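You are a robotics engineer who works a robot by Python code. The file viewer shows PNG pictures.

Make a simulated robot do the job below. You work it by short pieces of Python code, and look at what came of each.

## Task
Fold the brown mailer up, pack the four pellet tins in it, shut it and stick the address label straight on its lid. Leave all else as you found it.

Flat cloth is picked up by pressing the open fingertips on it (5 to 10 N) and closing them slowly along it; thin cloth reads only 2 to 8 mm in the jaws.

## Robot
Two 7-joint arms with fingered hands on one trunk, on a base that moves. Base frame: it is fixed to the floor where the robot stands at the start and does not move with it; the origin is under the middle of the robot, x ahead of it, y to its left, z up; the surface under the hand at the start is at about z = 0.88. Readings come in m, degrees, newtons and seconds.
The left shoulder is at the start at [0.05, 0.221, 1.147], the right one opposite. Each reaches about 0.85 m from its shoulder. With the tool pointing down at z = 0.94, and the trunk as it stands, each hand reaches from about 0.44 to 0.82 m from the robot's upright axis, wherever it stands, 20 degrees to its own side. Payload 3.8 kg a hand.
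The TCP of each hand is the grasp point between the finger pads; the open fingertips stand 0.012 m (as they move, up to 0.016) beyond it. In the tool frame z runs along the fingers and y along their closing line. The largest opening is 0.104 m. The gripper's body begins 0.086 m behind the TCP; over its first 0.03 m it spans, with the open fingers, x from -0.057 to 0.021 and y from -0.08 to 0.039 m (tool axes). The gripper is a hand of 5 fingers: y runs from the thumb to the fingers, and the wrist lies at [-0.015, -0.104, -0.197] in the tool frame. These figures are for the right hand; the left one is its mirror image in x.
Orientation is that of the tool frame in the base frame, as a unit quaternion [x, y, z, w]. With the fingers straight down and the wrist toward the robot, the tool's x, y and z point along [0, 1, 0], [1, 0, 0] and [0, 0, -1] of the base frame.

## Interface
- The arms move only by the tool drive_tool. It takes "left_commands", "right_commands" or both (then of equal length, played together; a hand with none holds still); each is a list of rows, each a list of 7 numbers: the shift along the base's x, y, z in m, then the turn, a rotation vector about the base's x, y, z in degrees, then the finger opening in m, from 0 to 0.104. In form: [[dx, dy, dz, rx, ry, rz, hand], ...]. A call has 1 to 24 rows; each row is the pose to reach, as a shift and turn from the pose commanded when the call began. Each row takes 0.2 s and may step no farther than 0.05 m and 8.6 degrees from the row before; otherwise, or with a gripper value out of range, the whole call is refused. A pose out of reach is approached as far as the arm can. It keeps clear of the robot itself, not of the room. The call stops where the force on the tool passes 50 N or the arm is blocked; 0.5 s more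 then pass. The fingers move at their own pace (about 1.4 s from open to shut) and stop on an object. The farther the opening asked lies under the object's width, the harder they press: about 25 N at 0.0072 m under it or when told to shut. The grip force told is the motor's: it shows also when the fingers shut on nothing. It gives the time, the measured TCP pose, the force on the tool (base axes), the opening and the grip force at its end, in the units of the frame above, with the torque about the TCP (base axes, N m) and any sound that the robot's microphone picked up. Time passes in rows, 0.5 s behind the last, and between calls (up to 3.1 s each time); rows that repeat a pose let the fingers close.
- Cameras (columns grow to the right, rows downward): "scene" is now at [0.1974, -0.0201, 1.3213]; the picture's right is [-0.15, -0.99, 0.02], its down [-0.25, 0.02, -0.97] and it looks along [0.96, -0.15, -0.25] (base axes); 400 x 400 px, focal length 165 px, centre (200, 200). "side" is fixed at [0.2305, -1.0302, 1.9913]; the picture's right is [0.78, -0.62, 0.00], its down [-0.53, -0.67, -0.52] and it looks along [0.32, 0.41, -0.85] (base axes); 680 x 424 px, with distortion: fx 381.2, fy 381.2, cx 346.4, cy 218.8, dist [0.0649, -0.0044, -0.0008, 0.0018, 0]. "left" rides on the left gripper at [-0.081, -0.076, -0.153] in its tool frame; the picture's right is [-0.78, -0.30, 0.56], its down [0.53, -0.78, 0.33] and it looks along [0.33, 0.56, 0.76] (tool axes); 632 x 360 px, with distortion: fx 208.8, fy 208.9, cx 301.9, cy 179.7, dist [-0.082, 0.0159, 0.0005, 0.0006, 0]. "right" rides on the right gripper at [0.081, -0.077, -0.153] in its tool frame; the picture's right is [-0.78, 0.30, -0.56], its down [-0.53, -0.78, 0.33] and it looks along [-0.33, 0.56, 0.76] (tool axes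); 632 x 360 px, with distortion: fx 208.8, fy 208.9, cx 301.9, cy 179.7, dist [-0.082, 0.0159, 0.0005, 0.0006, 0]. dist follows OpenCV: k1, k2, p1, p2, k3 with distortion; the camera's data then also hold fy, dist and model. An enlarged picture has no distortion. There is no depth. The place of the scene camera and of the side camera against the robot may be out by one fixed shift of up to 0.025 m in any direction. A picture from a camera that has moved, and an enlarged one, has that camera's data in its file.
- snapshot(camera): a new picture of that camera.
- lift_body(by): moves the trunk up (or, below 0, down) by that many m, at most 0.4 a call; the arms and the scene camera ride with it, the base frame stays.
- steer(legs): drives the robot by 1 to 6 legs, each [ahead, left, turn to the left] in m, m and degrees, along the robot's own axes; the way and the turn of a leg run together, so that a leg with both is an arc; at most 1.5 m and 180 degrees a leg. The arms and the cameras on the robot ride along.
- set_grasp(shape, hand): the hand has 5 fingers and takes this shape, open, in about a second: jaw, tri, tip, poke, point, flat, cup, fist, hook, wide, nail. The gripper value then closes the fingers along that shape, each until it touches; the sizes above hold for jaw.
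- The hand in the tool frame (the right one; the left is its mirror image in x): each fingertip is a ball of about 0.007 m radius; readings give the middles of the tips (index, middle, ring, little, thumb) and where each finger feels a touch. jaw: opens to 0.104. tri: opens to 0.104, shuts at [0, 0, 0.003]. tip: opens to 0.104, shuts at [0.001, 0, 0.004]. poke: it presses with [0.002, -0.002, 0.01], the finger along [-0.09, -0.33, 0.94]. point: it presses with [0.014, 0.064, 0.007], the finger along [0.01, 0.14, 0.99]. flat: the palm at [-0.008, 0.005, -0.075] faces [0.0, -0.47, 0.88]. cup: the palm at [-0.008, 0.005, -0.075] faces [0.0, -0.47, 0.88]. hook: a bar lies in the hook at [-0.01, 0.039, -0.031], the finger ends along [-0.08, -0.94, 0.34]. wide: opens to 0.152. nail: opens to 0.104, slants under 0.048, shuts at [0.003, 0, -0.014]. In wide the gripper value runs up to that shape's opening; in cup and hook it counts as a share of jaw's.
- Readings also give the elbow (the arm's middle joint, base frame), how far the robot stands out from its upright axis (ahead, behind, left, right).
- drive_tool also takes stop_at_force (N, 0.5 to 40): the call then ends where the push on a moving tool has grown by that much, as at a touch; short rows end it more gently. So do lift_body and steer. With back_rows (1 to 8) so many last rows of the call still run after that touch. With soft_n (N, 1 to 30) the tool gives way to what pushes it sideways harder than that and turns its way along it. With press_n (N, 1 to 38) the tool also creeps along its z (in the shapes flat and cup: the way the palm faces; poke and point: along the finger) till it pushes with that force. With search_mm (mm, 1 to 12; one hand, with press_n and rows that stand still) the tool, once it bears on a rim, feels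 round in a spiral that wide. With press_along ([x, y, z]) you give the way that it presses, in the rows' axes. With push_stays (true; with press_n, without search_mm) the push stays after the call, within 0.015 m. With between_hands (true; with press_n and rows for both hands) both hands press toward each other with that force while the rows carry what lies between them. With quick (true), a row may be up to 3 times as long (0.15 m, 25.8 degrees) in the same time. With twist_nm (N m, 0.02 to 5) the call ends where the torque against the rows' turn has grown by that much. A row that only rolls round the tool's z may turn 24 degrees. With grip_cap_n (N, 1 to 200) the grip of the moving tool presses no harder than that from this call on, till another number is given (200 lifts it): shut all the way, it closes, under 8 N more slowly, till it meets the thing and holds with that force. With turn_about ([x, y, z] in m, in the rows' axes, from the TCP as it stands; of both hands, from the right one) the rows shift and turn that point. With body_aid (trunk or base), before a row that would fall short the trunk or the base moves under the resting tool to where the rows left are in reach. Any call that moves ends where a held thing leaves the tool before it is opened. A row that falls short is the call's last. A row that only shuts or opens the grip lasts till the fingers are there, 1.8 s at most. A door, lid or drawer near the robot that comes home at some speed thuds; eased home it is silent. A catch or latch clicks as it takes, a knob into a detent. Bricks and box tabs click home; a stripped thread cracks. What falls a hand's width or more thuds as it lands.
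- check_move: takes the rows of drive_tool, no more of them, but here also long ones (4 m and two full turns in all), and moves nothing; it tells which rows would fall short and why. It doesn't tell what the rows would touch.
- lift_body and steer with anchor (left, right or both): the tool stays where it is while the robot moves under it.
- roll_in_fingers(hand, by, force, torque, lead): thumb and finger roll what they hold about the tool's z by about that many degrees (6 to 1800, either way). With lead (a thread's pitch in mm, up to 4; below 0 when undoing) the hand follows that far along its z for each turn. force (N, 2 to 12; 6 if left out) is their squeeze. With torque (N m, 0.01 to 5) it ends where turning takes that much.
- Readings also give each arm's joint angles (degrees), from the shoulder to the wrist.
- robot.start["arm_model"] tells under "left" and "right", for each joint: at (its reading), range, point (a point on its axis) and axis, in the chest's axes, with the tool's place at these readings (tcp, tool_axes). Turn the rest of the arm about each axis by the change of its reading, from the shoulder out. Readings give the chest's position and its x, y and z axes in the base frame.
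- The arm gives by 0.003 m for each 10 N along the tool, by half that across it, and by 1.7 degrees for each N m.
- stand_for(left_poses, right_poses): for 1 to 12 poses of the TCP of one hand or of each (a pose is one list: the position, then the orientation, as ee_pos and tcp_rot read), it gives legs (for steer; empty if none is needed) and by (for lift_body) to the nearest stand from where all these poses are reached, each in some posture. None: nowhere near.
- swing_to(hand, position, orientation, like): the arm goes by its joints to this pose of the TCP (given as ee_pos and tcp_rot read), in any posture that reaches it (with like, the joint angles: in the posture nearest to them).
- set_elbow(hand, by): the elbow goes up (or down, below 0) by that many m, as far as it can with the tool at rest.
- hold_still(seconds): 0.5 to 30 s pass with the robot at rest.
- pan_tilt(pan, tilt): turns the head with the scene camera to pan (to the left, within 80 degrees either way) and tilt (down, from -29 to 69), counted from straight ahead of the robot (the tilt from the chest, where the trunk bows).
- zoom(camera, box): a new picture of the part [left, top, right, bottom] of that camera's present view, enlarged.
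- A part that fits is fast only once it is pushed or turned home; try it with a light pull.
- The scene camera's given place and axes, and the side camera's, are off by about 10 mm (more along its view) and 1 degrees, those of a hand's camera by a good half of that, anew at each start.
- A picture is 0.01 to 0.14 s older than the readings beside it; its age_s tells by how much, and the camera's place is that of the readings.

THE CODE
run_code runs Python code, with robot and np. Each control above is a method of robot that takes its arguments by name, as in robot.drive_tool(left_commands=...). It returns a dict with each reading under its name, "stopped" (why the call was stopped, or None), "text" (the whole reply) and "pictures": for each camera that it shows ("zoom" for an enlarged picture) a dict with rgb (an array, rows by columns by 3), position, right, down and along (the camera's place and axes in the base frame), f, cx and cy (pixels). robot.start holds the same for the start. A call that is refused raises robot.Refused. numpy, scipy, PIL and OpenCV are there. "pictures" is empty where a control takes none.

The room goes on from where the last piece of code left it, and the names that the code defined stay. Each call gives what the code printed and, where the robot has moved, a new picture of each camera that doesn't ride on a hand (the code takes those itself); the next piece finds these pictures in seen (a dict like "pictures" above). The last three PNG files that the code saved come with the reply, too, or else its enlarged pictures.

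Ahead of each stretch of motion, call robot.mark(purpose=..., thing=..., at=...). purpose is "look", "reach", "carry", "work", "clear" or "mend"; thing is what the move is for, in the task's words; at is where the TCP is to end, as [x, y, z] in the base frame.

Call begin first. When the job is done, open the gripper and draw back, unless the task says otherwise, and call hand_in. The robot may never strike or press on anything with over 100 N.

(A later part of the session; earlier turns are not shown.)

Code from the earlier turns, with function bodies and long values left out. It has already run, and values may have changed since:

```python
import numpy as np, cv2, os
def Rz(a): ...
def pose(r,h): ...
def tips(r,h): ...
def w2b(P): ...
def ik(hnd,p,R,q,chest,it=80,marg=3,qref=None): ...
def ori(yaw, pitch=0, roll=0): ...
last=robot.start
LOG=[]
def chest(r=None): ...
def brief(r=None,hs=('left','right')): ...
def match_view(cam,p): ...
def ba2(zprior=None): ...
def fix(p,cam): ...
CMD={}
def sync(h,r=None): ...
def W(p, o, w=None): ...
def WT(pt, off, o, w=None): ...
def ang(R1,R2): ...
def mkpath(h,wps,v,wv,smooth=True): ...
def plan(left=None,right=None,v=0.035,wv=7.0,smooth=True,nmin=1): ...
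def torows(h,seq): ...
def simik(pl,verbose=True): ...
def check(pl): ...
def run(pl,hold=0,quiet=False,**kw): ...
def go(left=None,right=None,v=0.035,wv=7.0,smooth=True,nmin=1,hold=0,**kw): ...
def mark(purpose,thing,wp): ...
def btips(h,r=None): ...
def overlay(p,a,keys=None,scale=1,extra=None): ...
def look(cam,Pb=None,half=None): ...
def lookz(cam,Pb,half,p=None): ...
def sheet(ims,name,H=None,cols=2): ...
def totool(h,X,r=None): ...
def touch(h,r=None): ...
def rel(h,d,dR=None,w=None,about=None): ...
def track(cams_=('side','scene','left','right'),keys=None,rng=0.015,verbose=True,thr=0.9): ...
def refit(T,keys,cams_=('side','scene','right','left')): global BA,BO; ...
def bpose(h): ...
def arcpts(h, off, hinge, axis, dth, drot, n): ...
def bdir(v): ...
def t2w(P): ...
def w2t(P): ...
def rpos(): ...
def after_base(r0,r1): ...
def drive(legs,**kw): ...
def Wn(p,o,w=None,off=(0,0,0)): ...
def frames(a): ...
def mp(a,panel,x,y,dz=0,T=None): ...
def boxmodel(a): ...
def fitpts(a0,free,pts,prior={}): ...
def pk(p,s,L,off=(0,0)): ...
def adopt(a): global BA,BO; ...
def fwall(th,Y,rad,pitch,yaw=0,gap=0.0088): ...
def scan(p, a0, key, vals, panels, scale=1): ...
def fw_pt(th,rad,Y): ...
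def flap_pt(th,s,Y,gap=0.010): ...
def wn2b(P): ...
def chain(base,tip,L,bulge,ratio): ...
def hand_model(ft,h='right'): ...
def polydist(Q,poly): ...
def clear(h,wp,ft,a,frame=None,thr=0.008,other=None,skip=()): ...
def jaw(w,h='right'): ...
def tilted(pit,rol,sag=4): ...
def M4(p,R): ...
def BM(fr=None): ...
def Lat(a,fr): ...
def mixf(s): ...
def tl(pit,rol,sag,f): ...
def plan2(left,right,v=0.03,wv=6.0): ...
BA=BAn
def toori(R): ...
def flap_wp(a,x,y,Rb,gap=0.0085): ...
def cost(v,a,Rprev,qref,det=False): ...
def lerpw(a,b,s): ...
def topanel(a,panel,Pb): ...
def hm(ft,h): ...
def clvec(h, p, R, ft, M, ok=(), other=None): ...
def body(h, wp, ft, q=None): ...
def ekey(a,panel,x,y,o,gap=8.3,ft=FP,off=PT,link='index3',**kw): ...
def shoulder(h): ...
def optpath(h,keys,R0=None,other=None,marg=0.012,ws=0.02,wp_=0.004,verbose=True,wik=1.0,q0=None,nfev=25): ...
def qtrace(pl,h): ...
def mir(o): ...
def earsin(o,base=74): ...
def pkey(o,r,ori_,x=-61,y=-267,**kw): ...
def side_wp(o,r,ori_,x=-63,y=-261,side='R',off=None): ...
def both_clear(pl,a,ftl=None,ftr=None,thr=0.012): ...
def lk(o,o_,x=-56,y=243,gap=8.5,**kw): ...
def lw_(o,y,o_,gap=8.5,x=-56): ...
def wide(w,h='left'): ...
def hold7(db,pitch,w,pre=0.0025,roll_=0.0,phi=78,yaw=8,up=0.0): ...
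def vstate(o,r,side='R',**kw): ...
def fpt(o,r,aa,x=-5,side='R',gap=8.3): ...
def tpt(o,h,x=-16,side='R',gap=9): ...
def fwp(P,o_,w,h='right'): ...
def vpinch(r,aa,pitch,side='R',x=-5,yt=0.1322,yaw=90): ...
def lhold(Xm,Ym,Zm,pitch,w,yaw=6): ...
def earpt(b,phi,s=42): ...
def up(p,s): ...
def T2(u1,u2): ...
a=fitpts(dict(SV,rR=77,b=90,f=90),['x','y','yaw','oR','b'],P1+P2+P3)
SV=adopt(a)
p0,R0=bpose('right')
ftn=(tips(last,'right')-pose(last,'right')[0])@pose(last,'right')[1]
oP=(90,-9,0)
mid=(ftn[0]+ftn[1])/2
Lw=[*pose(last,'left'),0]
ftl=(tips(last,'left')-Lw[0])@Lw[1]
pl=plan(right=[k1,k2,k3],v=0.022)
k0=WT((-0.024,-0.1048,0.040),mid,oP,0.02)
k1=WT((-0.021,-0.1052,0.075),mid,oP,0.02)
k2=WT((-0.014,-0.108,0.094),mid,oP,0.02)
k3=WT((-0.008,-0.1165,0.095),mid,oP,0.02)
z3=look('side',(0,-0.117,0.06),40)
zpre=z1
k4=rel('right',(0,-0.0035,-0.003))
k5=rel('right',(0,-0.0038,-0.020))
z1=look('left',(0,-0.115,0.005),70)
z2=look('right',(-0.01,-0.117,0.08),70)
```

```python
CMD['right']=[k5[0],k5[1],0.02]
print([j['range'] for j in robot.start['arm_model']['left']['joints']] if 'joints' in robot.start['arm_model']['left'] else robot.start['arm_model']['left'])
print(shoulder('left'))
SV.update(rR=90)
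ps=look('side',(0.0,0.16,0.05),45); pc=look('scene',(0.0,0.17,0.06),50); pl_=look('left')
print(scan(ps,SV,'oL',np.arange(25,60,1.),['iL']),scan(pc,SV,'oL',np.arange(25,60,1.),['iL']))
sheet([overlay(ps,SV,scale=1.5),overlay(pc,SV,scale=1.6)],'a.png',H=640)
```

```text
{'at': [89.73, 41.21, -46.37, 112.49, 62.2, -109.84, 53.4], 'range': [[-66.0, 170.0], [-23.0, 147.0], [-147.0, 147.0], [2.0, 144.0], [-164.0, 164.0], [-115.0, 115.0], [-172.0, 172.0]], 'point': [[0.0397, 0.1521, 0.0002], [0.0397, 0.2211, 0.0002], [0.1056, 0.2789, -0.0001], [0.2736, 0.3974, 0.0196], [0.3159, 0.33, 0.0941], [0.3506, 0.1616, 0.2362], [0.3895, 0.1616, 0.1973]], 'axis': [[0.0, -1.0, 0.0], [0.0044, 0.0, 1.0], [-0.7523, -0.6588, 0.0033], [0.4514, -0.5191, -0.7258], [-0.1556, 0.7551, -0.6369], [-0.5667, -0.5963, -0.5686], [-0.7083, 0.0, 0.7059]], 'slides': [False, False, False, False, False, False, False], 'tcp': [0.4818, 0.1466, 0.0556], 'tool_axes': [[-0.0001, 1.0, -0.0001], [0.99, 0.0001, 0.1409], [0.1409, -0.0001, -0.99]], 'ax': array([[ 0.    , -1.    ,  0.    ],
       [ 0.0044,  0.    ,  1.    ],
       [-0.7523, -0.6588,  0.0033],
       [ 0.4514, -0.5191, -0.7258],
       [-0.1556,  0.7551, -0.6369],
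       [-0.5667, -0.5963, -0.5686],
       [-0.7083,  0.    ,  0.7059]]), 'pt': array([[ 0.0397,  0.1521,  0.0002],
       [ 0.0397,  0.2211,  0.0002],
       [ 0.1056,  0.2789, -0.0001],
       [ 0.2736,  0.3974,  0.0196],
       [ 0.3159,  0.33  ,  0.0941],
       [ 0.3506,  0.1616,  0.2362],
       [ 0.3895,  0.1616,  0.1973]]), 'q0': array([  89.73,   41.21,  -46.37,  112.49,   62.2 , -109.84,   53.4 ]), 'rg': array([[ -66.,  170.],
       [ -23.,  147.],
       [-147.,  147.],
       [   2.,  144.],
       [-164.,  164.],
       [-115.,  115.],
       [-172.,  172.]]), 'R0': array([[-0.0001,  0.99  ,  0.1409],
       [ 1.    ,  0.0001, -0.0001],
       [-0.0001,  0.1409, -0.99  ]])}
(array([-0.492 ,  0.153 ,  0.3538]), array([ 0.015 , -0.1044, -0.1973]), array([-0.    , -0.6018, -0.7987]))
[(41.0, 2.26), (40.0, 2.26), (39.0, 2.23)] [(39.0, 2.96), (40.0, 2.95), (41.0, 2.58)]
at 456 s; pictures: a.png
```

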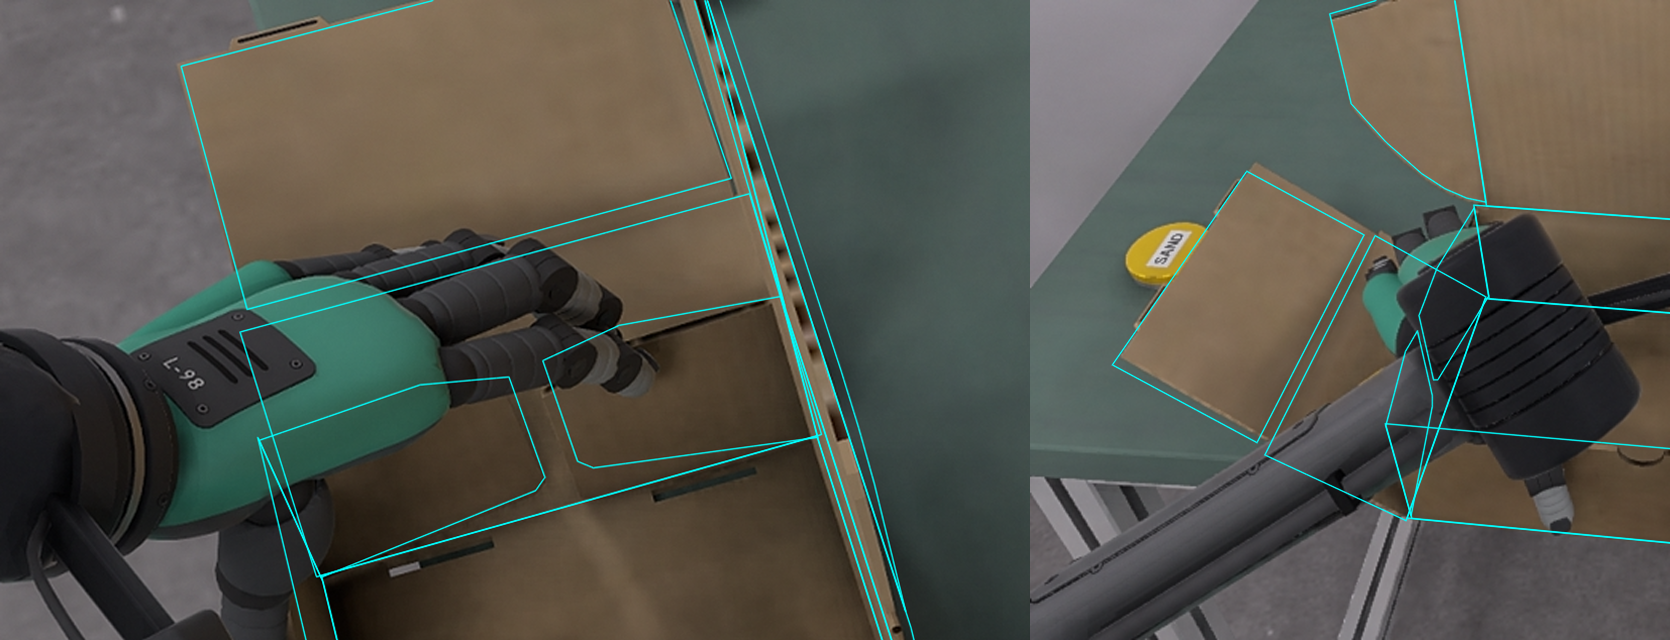

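```python
SV.update(oL=39,iL=1,rL=1,b=88,f=88)
def contact_wp(o,r,aa,x,o_,w,fi=0,h='left',side='L',pen=0.0):
    # hand placed so that its nearest link just touches the inner panel's outer face
    R=ori(*o_) if len(o_)==3 and np.ndim(o_)==1 else o_; ft=jaw(w,h);C_,rad,nm=hm(ft,h);a=vstate(o,r,side);poly=boxmodel(a)['i'+side]
    P0=fpt(o,r,aa,x,side,gap=0);n=fpt(o,r,aa,x,side,gap=1000)-P0
    g=0.09
    for it in range(40):
        Q=P0+n*g+(C_-ft[fi])@R.T;d=polydist(Q,poly)-rad-0.001
        if abs(d.min())<1e-4: break
        g-=d.min()
    return WT(P0+n*(g-pen),ft[fi],R,w),g,nm[d.argmin()],a
q0=np.array(last['left_joint angles']);ch=chest();res=[]
for yaw in (-90,-70,-50,-30,-10):
  for pitch in (20,35,50):
    for roll in (0,-15,-30,-45):
        wp,g,n,a=contact_wp(39,1,52,-15,(yaw,pitch,roll),0.05)
        q,e,pts=ik('left',wp[0],wp[1],q0,ch,marg=2)
        c=clear('left',wp,jaw(0.05,'left'),None,thr=0.02)
        res.append((round(g*1000,1),yaw,pitch,roll,n,round(e,3),np.round(q).astype(int).tolist(),c))
for r_ in sorted(res,key=lambda t:t[0]):
    if r_[5]<0.003: print(r_)
```

```text
(np.float64(10.4), -30, 50, -45, np.str_('index2'), np.float64(0.0), [-8, 60, -13, 97, -4, 29, 100], {})
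(np.float64(10.8), -50, 50, -45, np.str_('index2'), np.float64(0.0), [21, 62, -37, 76, -11, 56, 110], {})
(np.float64(11.4), -10, 50, -45, np.str_('index2'), np.float64(0.0), [-19, 25, 9, 112, -77, 17, 148], {})
(np.float64(12.1), -70, 50, -45, np.str_('index2'), np.float64(0.0), [64, 51, -95, 43, 8, 86, 103], {})
(np.float64(12.1), -30, 35, -45, np.str_('index2'), np.float64(0.0), [5, 66, -20, 93, -25, 37, 126], {})
(np.float64(12.1), -10, 35, -45, np.str_('index2'), np.float64(0.0), [-17, 64, -5, 111, -19, 7, 121], {})
(np.float64(12.8), -10, 20, -45, np.str_('index2'), np.float64(0.0), [35, 84, -60, 105, -7, 16, 126], {})
(np.float64(13.4), -50, 35, -45, np.str_('index2'), np.float64(0.0), [22, 45, -11, 69, 124, -76, -44], {})
(np.float64(14.2), -50, 50, -30, np.str_('index2'), np.float64(0.0), [18, 60, -32, 77, -15, 55, 98], {})
(np.float64(14.5), -30, 20, -45, np.str_('index2'), np.float64(0.0), [23, 66, -31, 85, 138, -52, -36], {})
(np.float64(14.8), -70, 50, -30, np.str_('index2'), np.float64(0.0), [56, 52, -76, 46, -5, 84, 94], {})
(np.float64(14.9), -30, 50, -30, np.str_('index2'), np.float64(0.0), [-10, 44, 3, 98, -42, 34, 113], {})
(np.float64(16.4), -70, 35, -45, np.str_('index2'), np.float64(0.0), [65, 41, -77, 26, -22, 98, 112], {})
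(np.float64(17.5), -70, 50, -15, np.str_('index2'), np.float64(0.0), [55, 53, -73, 48, -7, 82, 79], {'thumb2-bench': 19, 'thumb3-bench': 18})
(np.float64(17.6), -10, 50, -30, np.str_('index2'), np.float64(0.0), [-19, 29, 8, 112, -74, 13, 134], {})
(np.float64(18.2), -30, 35, -30, np.str_('index2'), np.float64(0.0), [7, 73, -27, 97, -17, 28, 108], {})
(np.float64(18.3), -50, 50, -15, np.str_('index2'), np.float64(0.0), [16, 61, -30, 78, -16, 54, 84], {'thumb3-bench': 17})
(np.float64(18.9), -50, 35, -30, np.str_('index2'), np.float64(0.0), [30, 62, -38, 75, -32, 60, 114], {})
(np.float64(19.2), -10, 35, -30, np.str_('index2'), np.float64(0.0), [-18, 68, -5, 114, -50, 0, 141], {})
(np.float64(19.9), -70, 50, 0, np.str_('middle2'), np.float64(0.0), [45, 53, -53, 52, -19, 82, 70], {'thumb2-bench': 15, 'thumb3-bench': 15})
(np.float64(20.2), -10, 20, -30, np.str_('index2'), np.float64(0.0), [30, 86, -54, 111, 125, -8, -17], {})
(np.float64(20.3), -30, 50, -15, np.str_('index2'), np.float64(0.0), [-11, 50, -1, 99, -30, 30, 91], {'thumb3-bench': 16})
(np.float64(20.8), -70, 35, -30, np.str_('index2'), np.float64(0.0), [76, 49, -105, 42, -2, 86, 94], {})
(np.float64(21.3), -30, 20, -30, np.str_('index2'), np.float64(0.0), [17, 69, -25, 93, 127, -44, -38], {})
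(np.float64(21.8), -50, 50, 0, np.str_('index2'), np.float64(0.0), [15, 62, -28, 80, -16, 53, 69], {'thumb2-bench': 14, 'thumb3-bench': 14})
(np.float64(23.8), -50, 35, -15, np.str_('index2'), np.float64(0.0), [42, 72, -60, 81, -17, 50, 92], {})
(np.float64(24.2), -70, 35, -15, np.str_('index2'), np.float64(0.0), [44, 48, -36, 53, 131, -86, -82], {})
(np.float64(24.4), -50, 20, -30, np.str_('index2'), np.float64(0.0), [46, 61, -50, 70, 135, -69, -56], {})
(np.float64(25.1), -30, 35, -15, np.str_('index2'), np.float64(0.0), [11, 79, -35, 102, -3, 21, 84], {})
(np.float64(26.2), -10, 50, -15, np.str_('index1'), np.float64(0.0), [-8, 72, -27, 112, -87, -29, 162], {'thumb3-bench': 12})
(np.float64(27.4), -30, 50, 0, np.str_('index1'), np.float64(0.0), [-4, 16, 22, 99, -82, 55, 102], {'thumb2-bench': 16, 'thumb3-bench': 10})
(np.float64(27.9), -10, 35, -15, np.str_('index2'), np.float64(0.0), [-7, 81, -23, 117, -54, -14, 140], {})
(np.float64(28.0), -70, 35, 0, np.str_('middle2'), np.float64(0.0), [59, 62, -74, 63, -20, 71, 75], {})
(np.float64(29.1), -70, 20, -30, np.str_('index1'), np.float64(0.0), [62, 41, -52, 36, 124, -98, -71], {})
(np.float64(29.8), -10, 20, -15, np.str_('index2'), np.float64(0.0), [13, 85, -35, 116, 52, -13, 42], {})
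(np.float64(29.9), -50, 35, 0, np.str_('index2'), np.float64(0.0), [26, 72, -42, 87, -24, 44, 82], {})
(np.float64(30.1), -30, 20, -15, np.str_('index2'), np.float64(0.0), [21, 78, -36, 101, 125, -30, -43], {})
(np.float64(31.2), -50, 20, -15, np.str_('index2'), np.float64(0.0), [35, 65, -38, 81, 126, -59, -61], {})
(np.float64(34.3), -70, 20, -15, np.str_('index1'), np.float64(0.0), [50, 49, -39, 56, 118, -88, -75], {})
(np.float64(34.4), -30, 35, 0, np.str_('index1'), np.float64(0.0), [9, 82, -35, 105, 11, 14, 57], {'thumb3-bench': 18})
(np.float64(36.0), -10, 50, 0, np.str_('index1'), np.float64(0.0), [1, 76, -39, 112, -83, -33, 147], {'thumb2-bench': 19, 'thumb3-bench': 4})
(np.float64(39.7), -70, 20, 0, np.str_('middle1'), np.float64(0.0), [53, 62, -58, 70, 133, -69, -88], {})
(np.float64(40.6), -30, 20, 0, np.str_('index1'), np.float64(0.0), [36, 84, -56, 108, 112, -17, -39], {})
(np.float64(40.7), -10, 35, 0, np.str_('index1'), np.float64(0.0), [4, 83, -36, 118, -44, -21, 117], {'thumb3-bench': 16})
(np.float64(44.2), -10, 20, 0, np.str_('index1'), np.float64(0.0), [15, 83, -38, 120, 24, -23, 56], {})
(np.float64(44.8), -90, 20, 0, np.str_('middle1'), np.float64(0.0), [61, 41, -47, 40, 115, -99, -103], {})
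at 456 s; pictures: none, as the robot has not moved
```

```python
Rw=[*pose(last,'right'),0.02]; ftr=(tips(last,'right')-Rw[0])@Rw[1]
KS=[(39,0,58,-18,(-40,25,-35),0.05),(47,0,57,-18,(-44,26,-31),0.05),(55,0,56,-18,(-48,28,-27),0.05),(64,0,55,-18,(-53,30,-22),0.05),(73,0,54,-18,(-58,32,-17),0.05),(82,0,53,-18,(-63,34,-12),0.05),(90,0,52,-18,(-68,35,-8),0.05),
    (91,15,52,-18,(-73,36,-5),0.052),(91,30,52,-18,(-78,36,-3),0.055),(91,45,51,-19,(-83,36,-1),0.058),(91,60,50,-20,(-87,35,0),0.062),(90,75,49,-20,(-90,33,0),0.062),(90,90,47,-20,(-90,30,0),0.062),(90,105,45,-20,(-90,25,0),0.062),(90,120,43,-20,(-90,18,0),0.062)]
WPS=[]
for o,r,aa,x,o_,w in KS:
    wp,g,n,a=contact_wp(o,r,aa,x,o_,w);WPS.append(wp)
    c=clear('left',wp,jaw(w,'left'),a,thr=0.012,other=('right',Rw,ftr));c={k:v for k,v in c.items() if not(k.endswith('iL') and k[:3] in('ind','mid','rin'))}
    print(o,r,round(g*1000,1),n,np.round(w2b(wp[0])*1000),c)
ix=lambda w:wide(w)[0]
A0=rel('left',(-0.004,0.004,0.04),w=0.13)
A1=WT((-0.005,0.20,0.155),ix(0.10),(0,10,-8),0.10)
A2=WT((-0.02,0.283,0.122),ix(0.065),(-27,19,-26),0.065)
A3=WT((-0.02,0.275,0.074),ix(0.05),(-38,24,-34),0.05)
A4=contact_wp(39,0,58,-18,(-40,25,-35),0.05,pen=-0.008)[0]
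pl=plan(left=[A0,A1,A2,A3,A4]); qs=qtrace(pl,'left')
for p,R,w in pl['left']:
    print(np.round(w2b(p)*1000),round(w,3),clear('left',[p,R,w],wide(w),SV,thr=0.014,other=('right',Rw,ftr)))
pl2=plan(left=[A0,A1,A2,A3,A4]+WPS); qs=qtrace(pl2,'left'); print(np.round(qs[::2]).astype(int))
print(w2b([0.615,-0.048,0.88]))
```

```text
39 0 17.8 index2 [-42. 264.  66.] {}
47 0 16.4 index2 [-40. 253.  82.] {}
55 0 14.7 index2 [-38. 238.  95.] {}
64 0 12.9 index2 [-35. 220. 107.] {}
73 0 11.1 index2 [-32. 200. 116.] {}
82 0 9.5 index3 [-29. 178. 121.] {}
90 0 9.5 index3 [-25. 160. 122.] {}
91 15 9.5 index3 [-22. 143. 122.] {}
91 30 9.5 index3 [-20. 130. 117.] {}
91 45 9.5 index3 [-17. 118. 109.] {}
91 60 9.7 middle3 [-16. 110.  97.] {'thumb3-oL': 10}
90 75 10.1 middle3 [-14. 106.  87.] {'thumb3-efL': 10, 'thumb3-oL': 5}
90 90 10.0 middle3 [-14. 104.  75.] {'thumb3-efL': 9, 'thumb3-oL': 5}
90 105 10.0 middle3 [-14. 106.  65.] {'thumb3-oL': 8}
90 120 61.7 thumb3 [-14.  85. 103.] {'thumb3-efL': 11, 'thumb3-oL': 0, 'thumb3-iL': 1}
left 13 rows worst 0.0002 qmin [ -14   26  -50   80    1 -108  -43] qmax [ 39  77  14 133 121 -41  71] end [ 17  54 -12  80 120 -65 -43] maxstep 21.0
[-38.  77.  93.] 0.131 {'thumb3-f': 13}
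[-41.  89. 111.] 0.125 {}
[-47. 116. 127.] 0.118 {}
[-53. 150. 138.] 0.112 {}
[-59. 184. 146.] 0.105 {}
[-62. 211. 147.] 0.098 {}
[-63. 237. 144.] 0.091 {}
[-62. 264. 137.] 0.083 {}
[-59. 286. 128.] 0.076 {}
[-55. 300. 116.] 0.068 {}
[-51. 301.  97.] 0.06 {}
[-46. 296.  66.] 0.052 {}
[-42. 269.  59.] 0.05 {'index2-iL': 10, 'index3-iL': 12}
left 24 rows worst 0.0002 qmin [ -13   26  -50   72    1 -109  -80] qmax [ 48  77  13 133 121 -41  71] end [ 48  34 -35  81 101 -85 -68] maxstep 22.0
[[  40   26  -50  119    1 -109   71]
 [  35   40  -38  130   16  -97   61]
 [  20   61  -17  133   41  -73   49]
 [  -8   77    8  124   71  -44   27]
 [  -8   72    8  106  107  -45  -16]
 [  11   61   -6   87  119  -60  -38]
 [  17   54  -12   83  120  -65  -41]
 [  21   53  -13   88  118  -66  -47]
 [  25   49  -14   90  116  -68  -56]
 [  31   42  -19   87  115  -74  -67]
 [  39   35  -25   76  113  -84  -78]
 [  44   34  -32   74  105  -85  -78]]
[0.091  0.3374 0.0007]
at 456 s; pictures: none, as the robot has not moved
```

```python
A0=rel('left',(-0.004,0.004,0.04),dR=(0,0,-6),w=0.13)
A1=WT((0.005,0.19,0.158),ix(0.10),(-18,4,-3),0.10)
A2=WT((-0.015,0.285,0.122),ix(0.065),(-42,16,-20),0.065)
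A3=WT((-0.02,0.279,0.070),ix(0.05),(-42,24,-33),0.05)
A4=contact_wp(39,0,58,-18,(-41,25,-35),0.05,pen=-0.012)[0]
pl=plan(left=[A0,A1,A2,A3,A4],v=0.033,wv=6.5); qs=qtrace(pl,'left')
for (p,R,w),q in zip(pl['left'],qs):
    el=w2b(ik('left',p,R,q,chest(),marg=1)[2][3])
    print(np.round(w2b(p)*1000),np.round(q).astype(int),'el',np.round(el*1000),clear('left',[p,R,w],wide(w),dict(SV,oL=35,ebL=76,efL=76,f=84,b=84),thr=0.012,other=('right',Rw,ftr)),clear('left',[p,R,w],wide(w),dict(SV,oL=42),thr=0.012))
check(pl)
```

```text
left 16 rows worst 0.0002 qmin [  17   28  -50   73    4 -105  -45] qmax [ 39  66  -6 128 114 -63  68] end [ 17  48  -6  78 114 -71 -42] maxstep 14.0
[-37.  77.  92.] [  39   28  -50  121    4 -105   68] el [-333.  288.  147.] {'thumb3-f': 11} {}
[-40.  84. 109.] [  39   32  -47  124    9 -102   63] el [-337.  304.  155.] {} {}
[-41.  99. 122.] [ 39  36 -42 127  17 -98  58] el [-347.  325.  165.] {} {}
[-43. 119. 134.] [ 37  42 -37 128  25 -93  51] el [-362.  348.  176.] {} {}
[-45. 142. 144.] [ 35  48 -31 128  35 -87  44] el [-380.  370.  191.] {} {}
[-46. 167. 151.] [ 33  53 -26 127  45 -80  36] el [-400.  390.  207.] {} {}
[-47. 192. 155.] [ 31  58 -21 124  55 -75  26] el [-417.  404.  222.] {} {}
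[-47. 214. 157.] [ 28  62 -17 120  65 -71  15] el [-429.  413.  234.] {} {}
[-47. 238. 154.] [ 23  65 -12 115  77 -65   3] el [-447.  421.  242.] {} {}
[-45. 266. 146.] [ 19  66  -8 107  89 -63 -11] el [-455.  422.  242.] {} {}
[-44. 292. 135.] [ 19  63  -6  98  98 -66 -24] el [-452.  418.  233.] {} {}
[-42. 309. 123.] [ 22  60  -7  89 104 -71 -35] el [-441.  410.  221.] {} {}
[-42. 313. 108.] [ 24  56  -8  82 108 -75 -41] el [-430.  401.  210.] {} {}
[-42. 309.  81.] [ 22  53  -7  77 111 -75 -44] el [-429.  391.  194.] {} {}
[-43. 301.  60.] [ 21  50  -7  73 113 -75 -45] el [-428.  381.  180.] {} {}
[-42. 272.  56.] [ 17  48  -6  78 114 -71 -42] el [-436.  375.  170.] {'index3-iL': 5, 'index1-iL': 12, 'index2-iL': 3} {}
every row is in reach
left fingertips at the last pose, as now bent (base frame): [[0.515, -0.113, 0.97], [0.526, -0.107, 0.959], [0.539, -0.099, 0.954], [0.552, -0.076, 0.956], [0.418, -0.008, 0.914]]
at 456 s; pictures: scene, side
```

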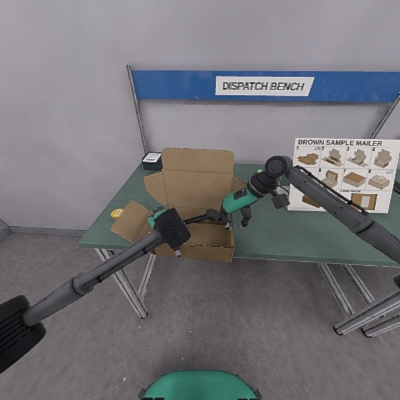

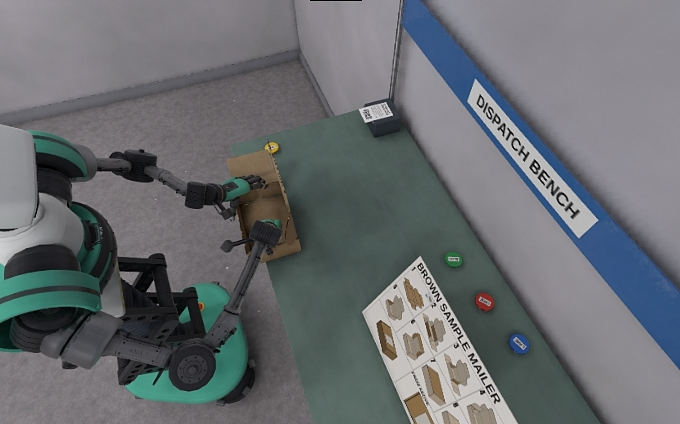

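```python
A0[2]=0.138
pl=plan(left=[A0,A1,A2,A3,A4],v=0.033,wv=6.5)
mark('reach','left side wall of the mailer',A4)
r=run(pl); brief(hs=('right',))
ps=look('side',(0.0,0.05,0.06),75); pc=look('scene',(0.0,0.06,0.08),80); pl_=look('left')
print('oL',scan(ps,SV,'oL',np.arange(25,60,1.),['iL']),scan(pc,SV,'oL',np.arange(25,60,1.),['iL']))
print('b',scan(ps,SV,'b',np.arange(75,95,.5),['l','t','dL']),'f',scan(ps,SV,'f',np.arange(75,95,.5),['f']))
sheet([overlay(ps,SV,scale=1.5),overlay(pc,SV,scale=1.6),up(pl_,1.5)],'a.png',H=560)
```

```text
t 460.8 stopped: None
left box [-43.2 274.7  56.7] F(box) [-0.2  0.6  0.6] w 0.0502 gf 0.0 wide q [16.4, 48.5, -5.0, 78.6, 113.7, -70.9, -41.8]
  > right_touch: [[0.006, 0.0138, 0.0084], [-0.006, 0.013, 0.0104], -, -, -]
  > left joints allow a turn about the tool's z of: [60.0, -200.0]
t 460.8 stopped: None
right box [ -11.8 -131.    92.5] F(box) [-0.4 -0.  26.2] w 0.0206 gf 0.1 jaw q [55.5, 37.9, -48.3, 96.8, 79.5, -84.3, -39.1]
  > right_touch: [[0.006, 0.0138, 0.0084], [-0.006, 0.013, 0.0104], -, -, -]
  > left joints allow a turn about the tool's z of: [60.0, -200.0]
oL [(45.0, 1.59), (46.0, 1.58), (42.0, 1.57)] [(40.0, 2.2), (39.0, 2.18), (41.0, 2.09)]
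b [(92.0, 4.49), (87.0, 3.87), (91.5, 3.4)] f [(86.0, 3.07), (86.5, 3.05), (88.0, 3.02)]
at 461 s; pictures: scene, side, a.png
```

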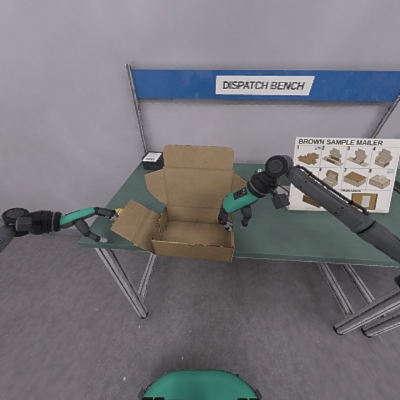

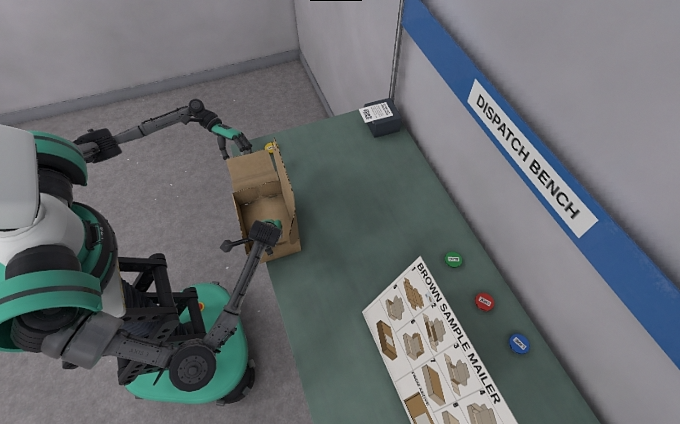

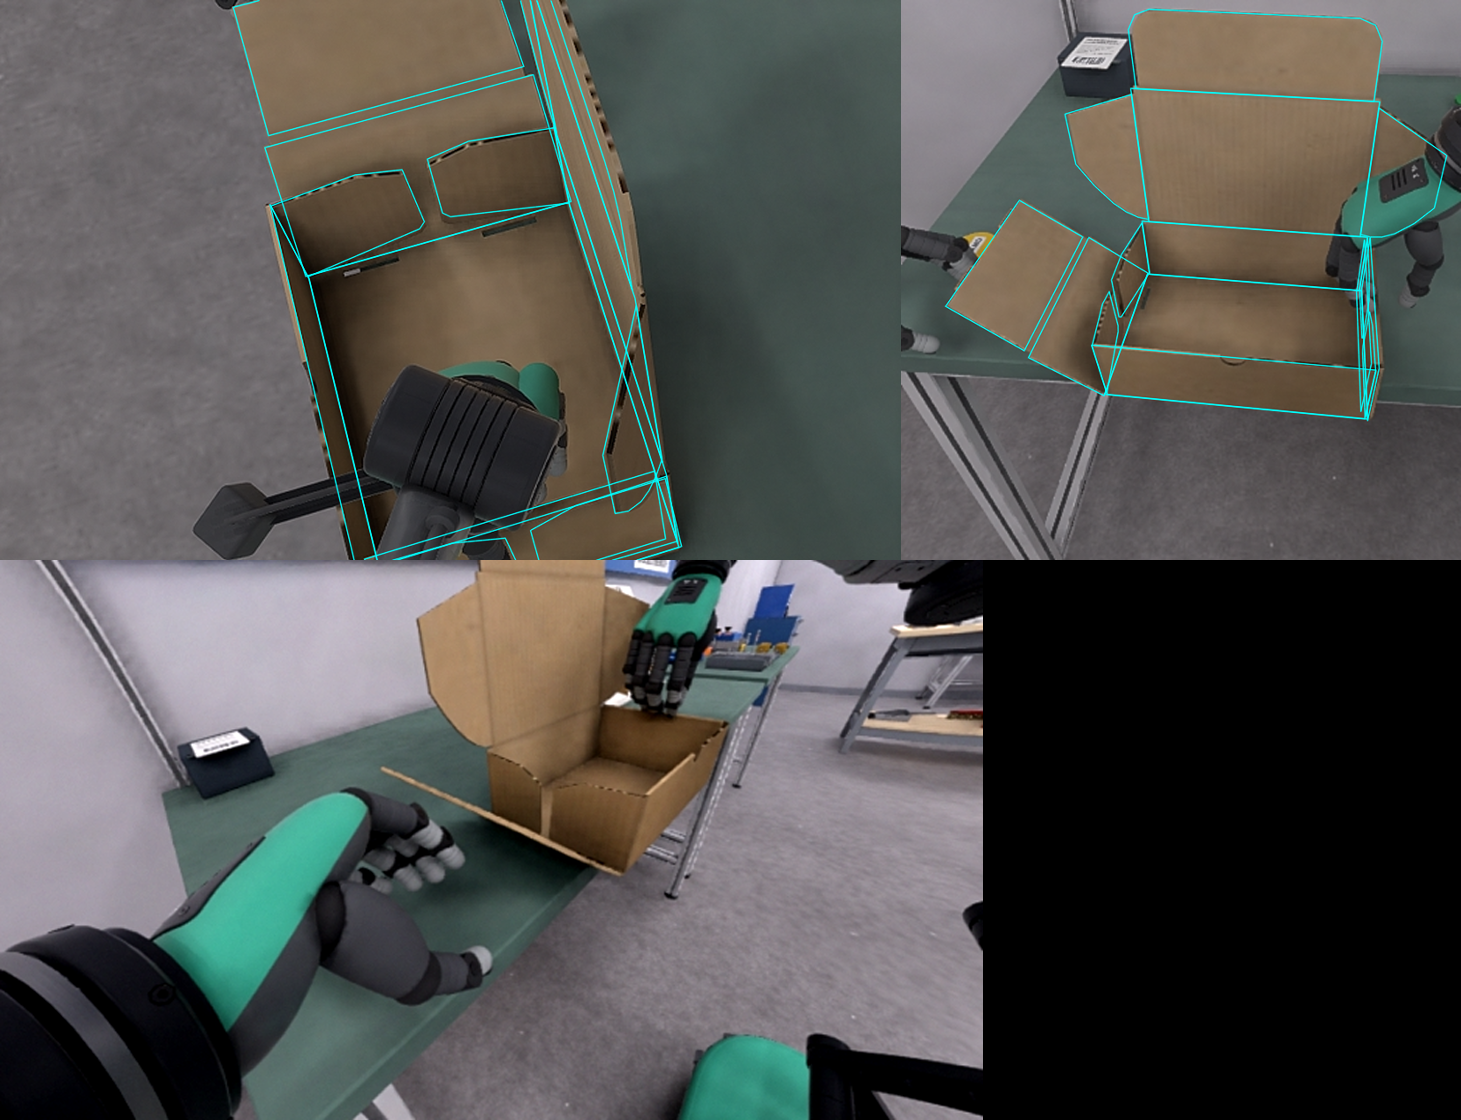

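```python
SV.update(b=87,f=86.5)
mark('work','fold the left side wall of the mailer up and over the ears',WPS[13])
r=run(plan(left=WPS[:6],v=0.016,wv=5))
Fl=np.linalg.norm(r['left_wrist_force']); print(touch('left'))
if not r['stopped'] and Fl<6:
    r=run(plan(left=WPS[6:10],v=0.008,wv=4),stop_at_force=9); print(touch('left'))
brief(hs=('right',))
a=vstate(91,45,'L')
ps=look('side',(0.0,0.05,0.06),75); pc=look('scene',(0.0,0.09,0.08),55); pl_=look('left')
sheet([overlay(ps,a,scale=1.5),overlay(pc,a,['oL','iL'],scale=1.6),up(pl_,1.5)],'a.png',H=560)
```

```text
t 462.9 stopped: None
left box [-29.3 179.3 121.6] F(box) [-0.1  1.5 -0.6] w 0.0495 gf 0.1 wide q [22.8, 43.1, -8.1, 91.1, 109.9, -72.5, -55.1]
  > left_touch: [[-0.01, 0.0402, 0.0054], -, -, -, -]
  > right_touch: [[0.0055, 0.0162, 0.0092], [-0.0068, 0.0124, 0.0098], -, -, -]
  > left joints allow a turn about the tool's z of: [120.0, -210.0]
[[-18.2, 144.2, 141.4], None, None, None, None]
t 466.1 stopped: None
left box [-18.9 118.4 108.5] F(box) [1.5 1.6 0.7] w 0.0585 gf 0.1 wide q [34.8, 32.9, -17.2, 79.4, 109.5, -84.8, -73.9]
  > left_touch: [[-0.0098, 0.0422, 0.0109], -, -, -, -]
  > right_touch: [[0.0061, 0.0152, 0.0093], [-0.0065, 0.0141, 0.01], -, -, -]
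  > left joints allow a turn about the tool's z of: [110.0, -220.0]
[[-23.6, 77.2, 125.1], None, None, None, None]
t 466.1 stopped: None
right box [ -11.8 -131.    92.6] F(box) [-0.3 -0.3 26.5] w 0.0213 gf 0.0 jaw q [55.5, 37.9, -48.3, 96.8, 79.5, -84.3, -39.1]
  > left_touch: [[-0.0098, 0.0422, 0.0109], -, -, -, -]
  > right_touch: [[0.0061, 0.0152, 0.0093], [-0.0065, 0.0141, 0.01], -, -, -]
  > left joints allow a turn about the tool's z of: [110.0, -220.0]
at 466 s; pictures: scene, side, a.png
```

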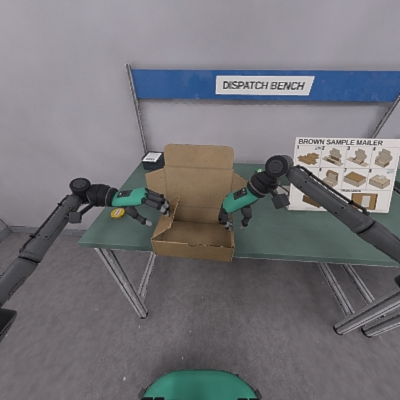

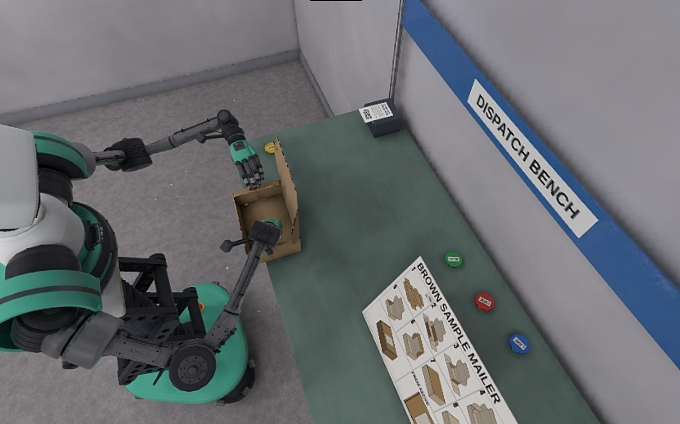

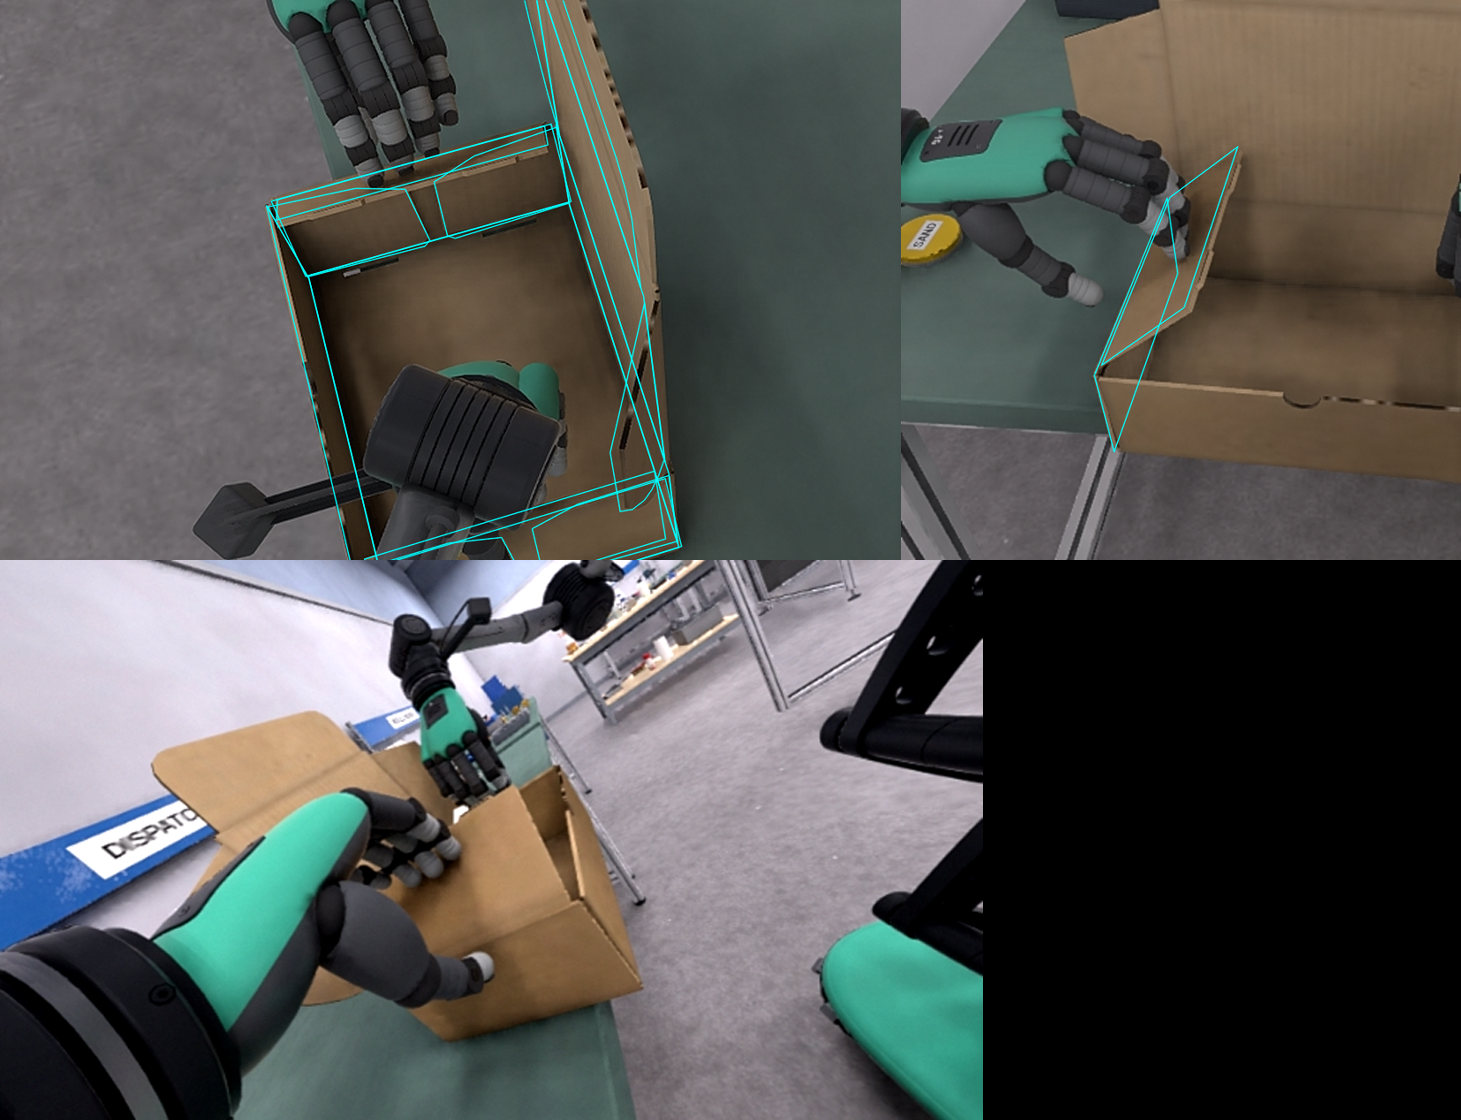

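```python
for r_ in LOG[-22:-4]:
    p,R=pose(r_,'right')
    print(r_['t'],r_['stopped'],np.round(w2b(p)*1000),toori(Rz(-BA)@R),'w',r_['right_gripper_width'],'gf',r_['right_gripper_force'],np.round(np.array(r_['right_wrist_force'])@Rz(BA),1))
print(np.round(btips('left')*1000,1)); print(np.round((tips(last,'left')-pose(last,'left')[0])@pose(last,'left')[1]*1000,1)); print(np.round(jaw(0.058,'left')*1000,1))
for r_,aa,pt in[(105,45,25),(120,43,18),(135,41,12),(150,39,7),(165,37,3),(178,36,0)]:
    wp=vpinch(r_,aa,pt,'L',x=-4); print(r_,np.round(w2b(wp[0])*1000,1),round(wp[2],4),clear('left',wp,jaw(wp[2],'left'),vstate(90,r_,'L'),thr=0.006,other=('right',Rw,ftr)))
```

```text
423.2 None [ -24. -115.   52.] [96.8  3.8 -0.2] w 0.0351 gf 0.0 [0.4 0.4 1.6]
425.9 None [ -24. -115.   52.] [96.8  3.9 -0.1] w 0.037 gf 0.1 [-0.2  0.8  0.5]
427.2 stopped in row 5 (left hand): the held thing left the tool; the commanded pose is now the measured one [ -22. -116.   52.] [96.8  3.8 -0. ] w 0.0356 gf 8.0 [ 0.6 -1.8  0.4]
429.8 stopped in row 5 (left hand): the held thing left the tool; the commanded pose is now the measured one [ -22. -115.   51.] [96.8  3.8 -0. ] w 0.0325 gf 0.1 [0.2 0.4 1.4]
431.9 None [ -22. -115.   52.] [96.8  3.8 -0. ] w 0.0325 gf 0.6 [-0.7  0.7  0.2]
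432.9 None [ -22. -115.   51.] [96.8  3.8 -0. ] w 0.0325 gf 0.3 [0.3 0.3 1.2]
433.6 None [ -23. -115.   52.] [96.8  3.8 -0. ] w 0.0325 gf 0.1 [0.8 0.5 1.3]
436.0 None [ -23. -115.   53.] [96.8  3.8 -0. ] w 0.0324 gf 0.4 [ 1.3 -0.4  1. ]
439.0 None [ -25. -123.   50.] [92.   1.9 -0.2] w 0.0119 gf 25.2 [-1.8  0.5  2.9]
439.8 None [ -24. -123.   50.] [91.8  1.9 -0.3] w 0.0135 gf 15.0 [-0.4  1.4  1.9]
441.8 None [ -26. -122.   43.] [91.9  2.3 -0.8] w 0.0133 gf 13.7 [-1.5  1.4 16.7]
443.5 None [ -24. -123.   44.] [91.8  2.1 -0.6] w 0.0139 gf 13.9 [1.7 1.9 3.7]
445.3 None [ -25. -123.   44.] [91.8  2.1 -0.6] w 0.0139 gf 14.1 [1.5 3.1 4.6]
447.3 None [ -24. -123.   37.] [91.9  5.4 -1. ] w 0.0111 gf 17.5 [-1.2 -4.4 28.4]
449.3 None [ -24. -121.   35.] [91.8 -8.3 -1. ] w 0.0104 gf 24.8 [-3.6 -3.3 30. ]
450.4 None [ -26. -121.   38.] [91.7 -8.2 -1.2] w 0.0087 gf 24.7 [ 1.  -2.4  2. ]
452.5 None [ -27. -116.   36.] [91.8 -8.3 -1.2] w 0.0228 gf 0.0 [ 0.5 -1.6  0.3]
453.9 None [ -12. -128.   99.] [90.3 -8.8 -0.2] w 0.0183 gf 0.1 [ 0.2 -0.2  0.3]
[[-20.5  84.5 128.3]
 [ -4.2  88.7 127. ]
 [ 11.7  93.2 130.4]
 [ 26.4  99.3 141. ]
 [-22.3 146.1  84.2]]
[[ -5.9  38.6   4.2]
 [ 10.8  36.2   3.7]
 [ 27.1  36.3  -0.8]
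 [ 42.2  39.3 -12.1]
 [  0.3 -36.9   2.9]]
[[ -6.   36.    3.4]
 [ 11.   36.    4. ]
 [ 27.6  37.    0. ]
 [ 42.6  36.2 -15.9]
 [ -0.  -37.    2.4]]
105 [-15.1 102.5  65.3] 0.0532 {'thumb3-efL': 6, 'thumb3-oL': 1, 'ring3-iL': 4, 'middle3-iL': 0, 'index3-iL': 0}
120 [-15.1 104.2  59.6] 0.0455 {'thumb3-efL': 6, 'thumb3-oL': 1, 'ring3-iL': 3, 'middle3-iL': 0, 'index3-iL': 0}
135 [-15.1 107.1  54.7] 0.037 {'thumb3-efL': 6, 'thumb3-oL': 1, 'ring3-iL': 3, 'middle3-iL': 0, 'index3-iL': 0}
150 [-15.1 110.9  50.9] 0.0279 {'thumb3-efL': 6, 'thumb3-oL': 1, 'ring3-iL': 2, 'middle3-iL': 0, 'index3-iL': 0}
165 [-15.1 115.3  48.6] 0.0184 {'thumb3-efL': 5, 'thumb3-oL': 1, 'ring3-iL': 2, 'little3-iL': 5, 'middle3-iL': 0, 'index3-iL': 0}
178 [-15.1 119.1  47.4] 0.0101 {'middle3-efL': 2, 'thumb3-efL': 5, 'index3-efL': 2, 'little3-ebL': 5, 'ring3-ebL': 3, 'thumb3-oL': 0, 'ring3-iL': 1, 'little3-iL': 3, 'middle3-iL': 0, 'index3-iL': 0}
at 466 s; pictures: none, as the robot has not moved
```

```python
V=[vpinch(r_,aa,pt,'L',x=-4,yt=0.1335) for r_,aa,pt in[(120,43,18),(135,41,12),(150,39,7),(165,37,3),(178,36,0)]]
for v_ in V[:2]: v_[2]=None
K=WPS[10:14]; 
for k in K: k[2]=0.058
V0=fwp(fpt(90,120,43,-4,'L'),(-90,17,0),0.058,'left'); V1=fwp(fpt(88,135,42,-4,'L'),(-90,9,0),0.058,'left')
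r=run(plan(left=K+[V0,V1],v=0.008,wv=4),stop_at_force=10,grip_cap_n=25); print(touch('left')); print(np.round(btips('left')*1000,1))
a=vstate(88,135,'L')
ps=look('side',(0.0,0.07,0.05),50); pc=look('scene',(0.0,0.09,0.06),45); pl_=look('left'); pr=look('right')
sheet([overlay(ps,a,['oL','iL','base'],scale=1.5),overlay(pc,a,['oL','iL'],scale=1.6),up(pl_,1.5),up(pr,1.5)],'a.png',H=500)
```

```text
t 469.4 stopped: None
left box [-16.6 116.6  55.7] F(box) [ 0.4 -4.1  0.8] w 0.0584 gf 0.1 wide q [45.1, 33.8, -33.2, 79.9, 91.0, -87.7, -70.4]
  > left_touch: [[-0.006, 0.0324, 0.0069], [0.011, 0.033, 0.0078], -, -, -]
  > right_touch: [[0.0055, 0.0147, 0.0085], [-0.0061, 0.0131, 0.0103], -, -, -]
  > left joints allow a turn about the tool's z of: [110.0, -150.0]
[[-22.6, 83.5, 54.1], [-5.5, 82.8, 53.4], None, None, None]
[[-22.6  79.5  58. ]
 [ -5.4  79.4  57.3]
 [ 10.5  80.9  62.5]
 [ 25.6  79.8  74.2]
 [-16.3 152.5  46.9]]
at 469 s; pictures: scene, side, a.png
```

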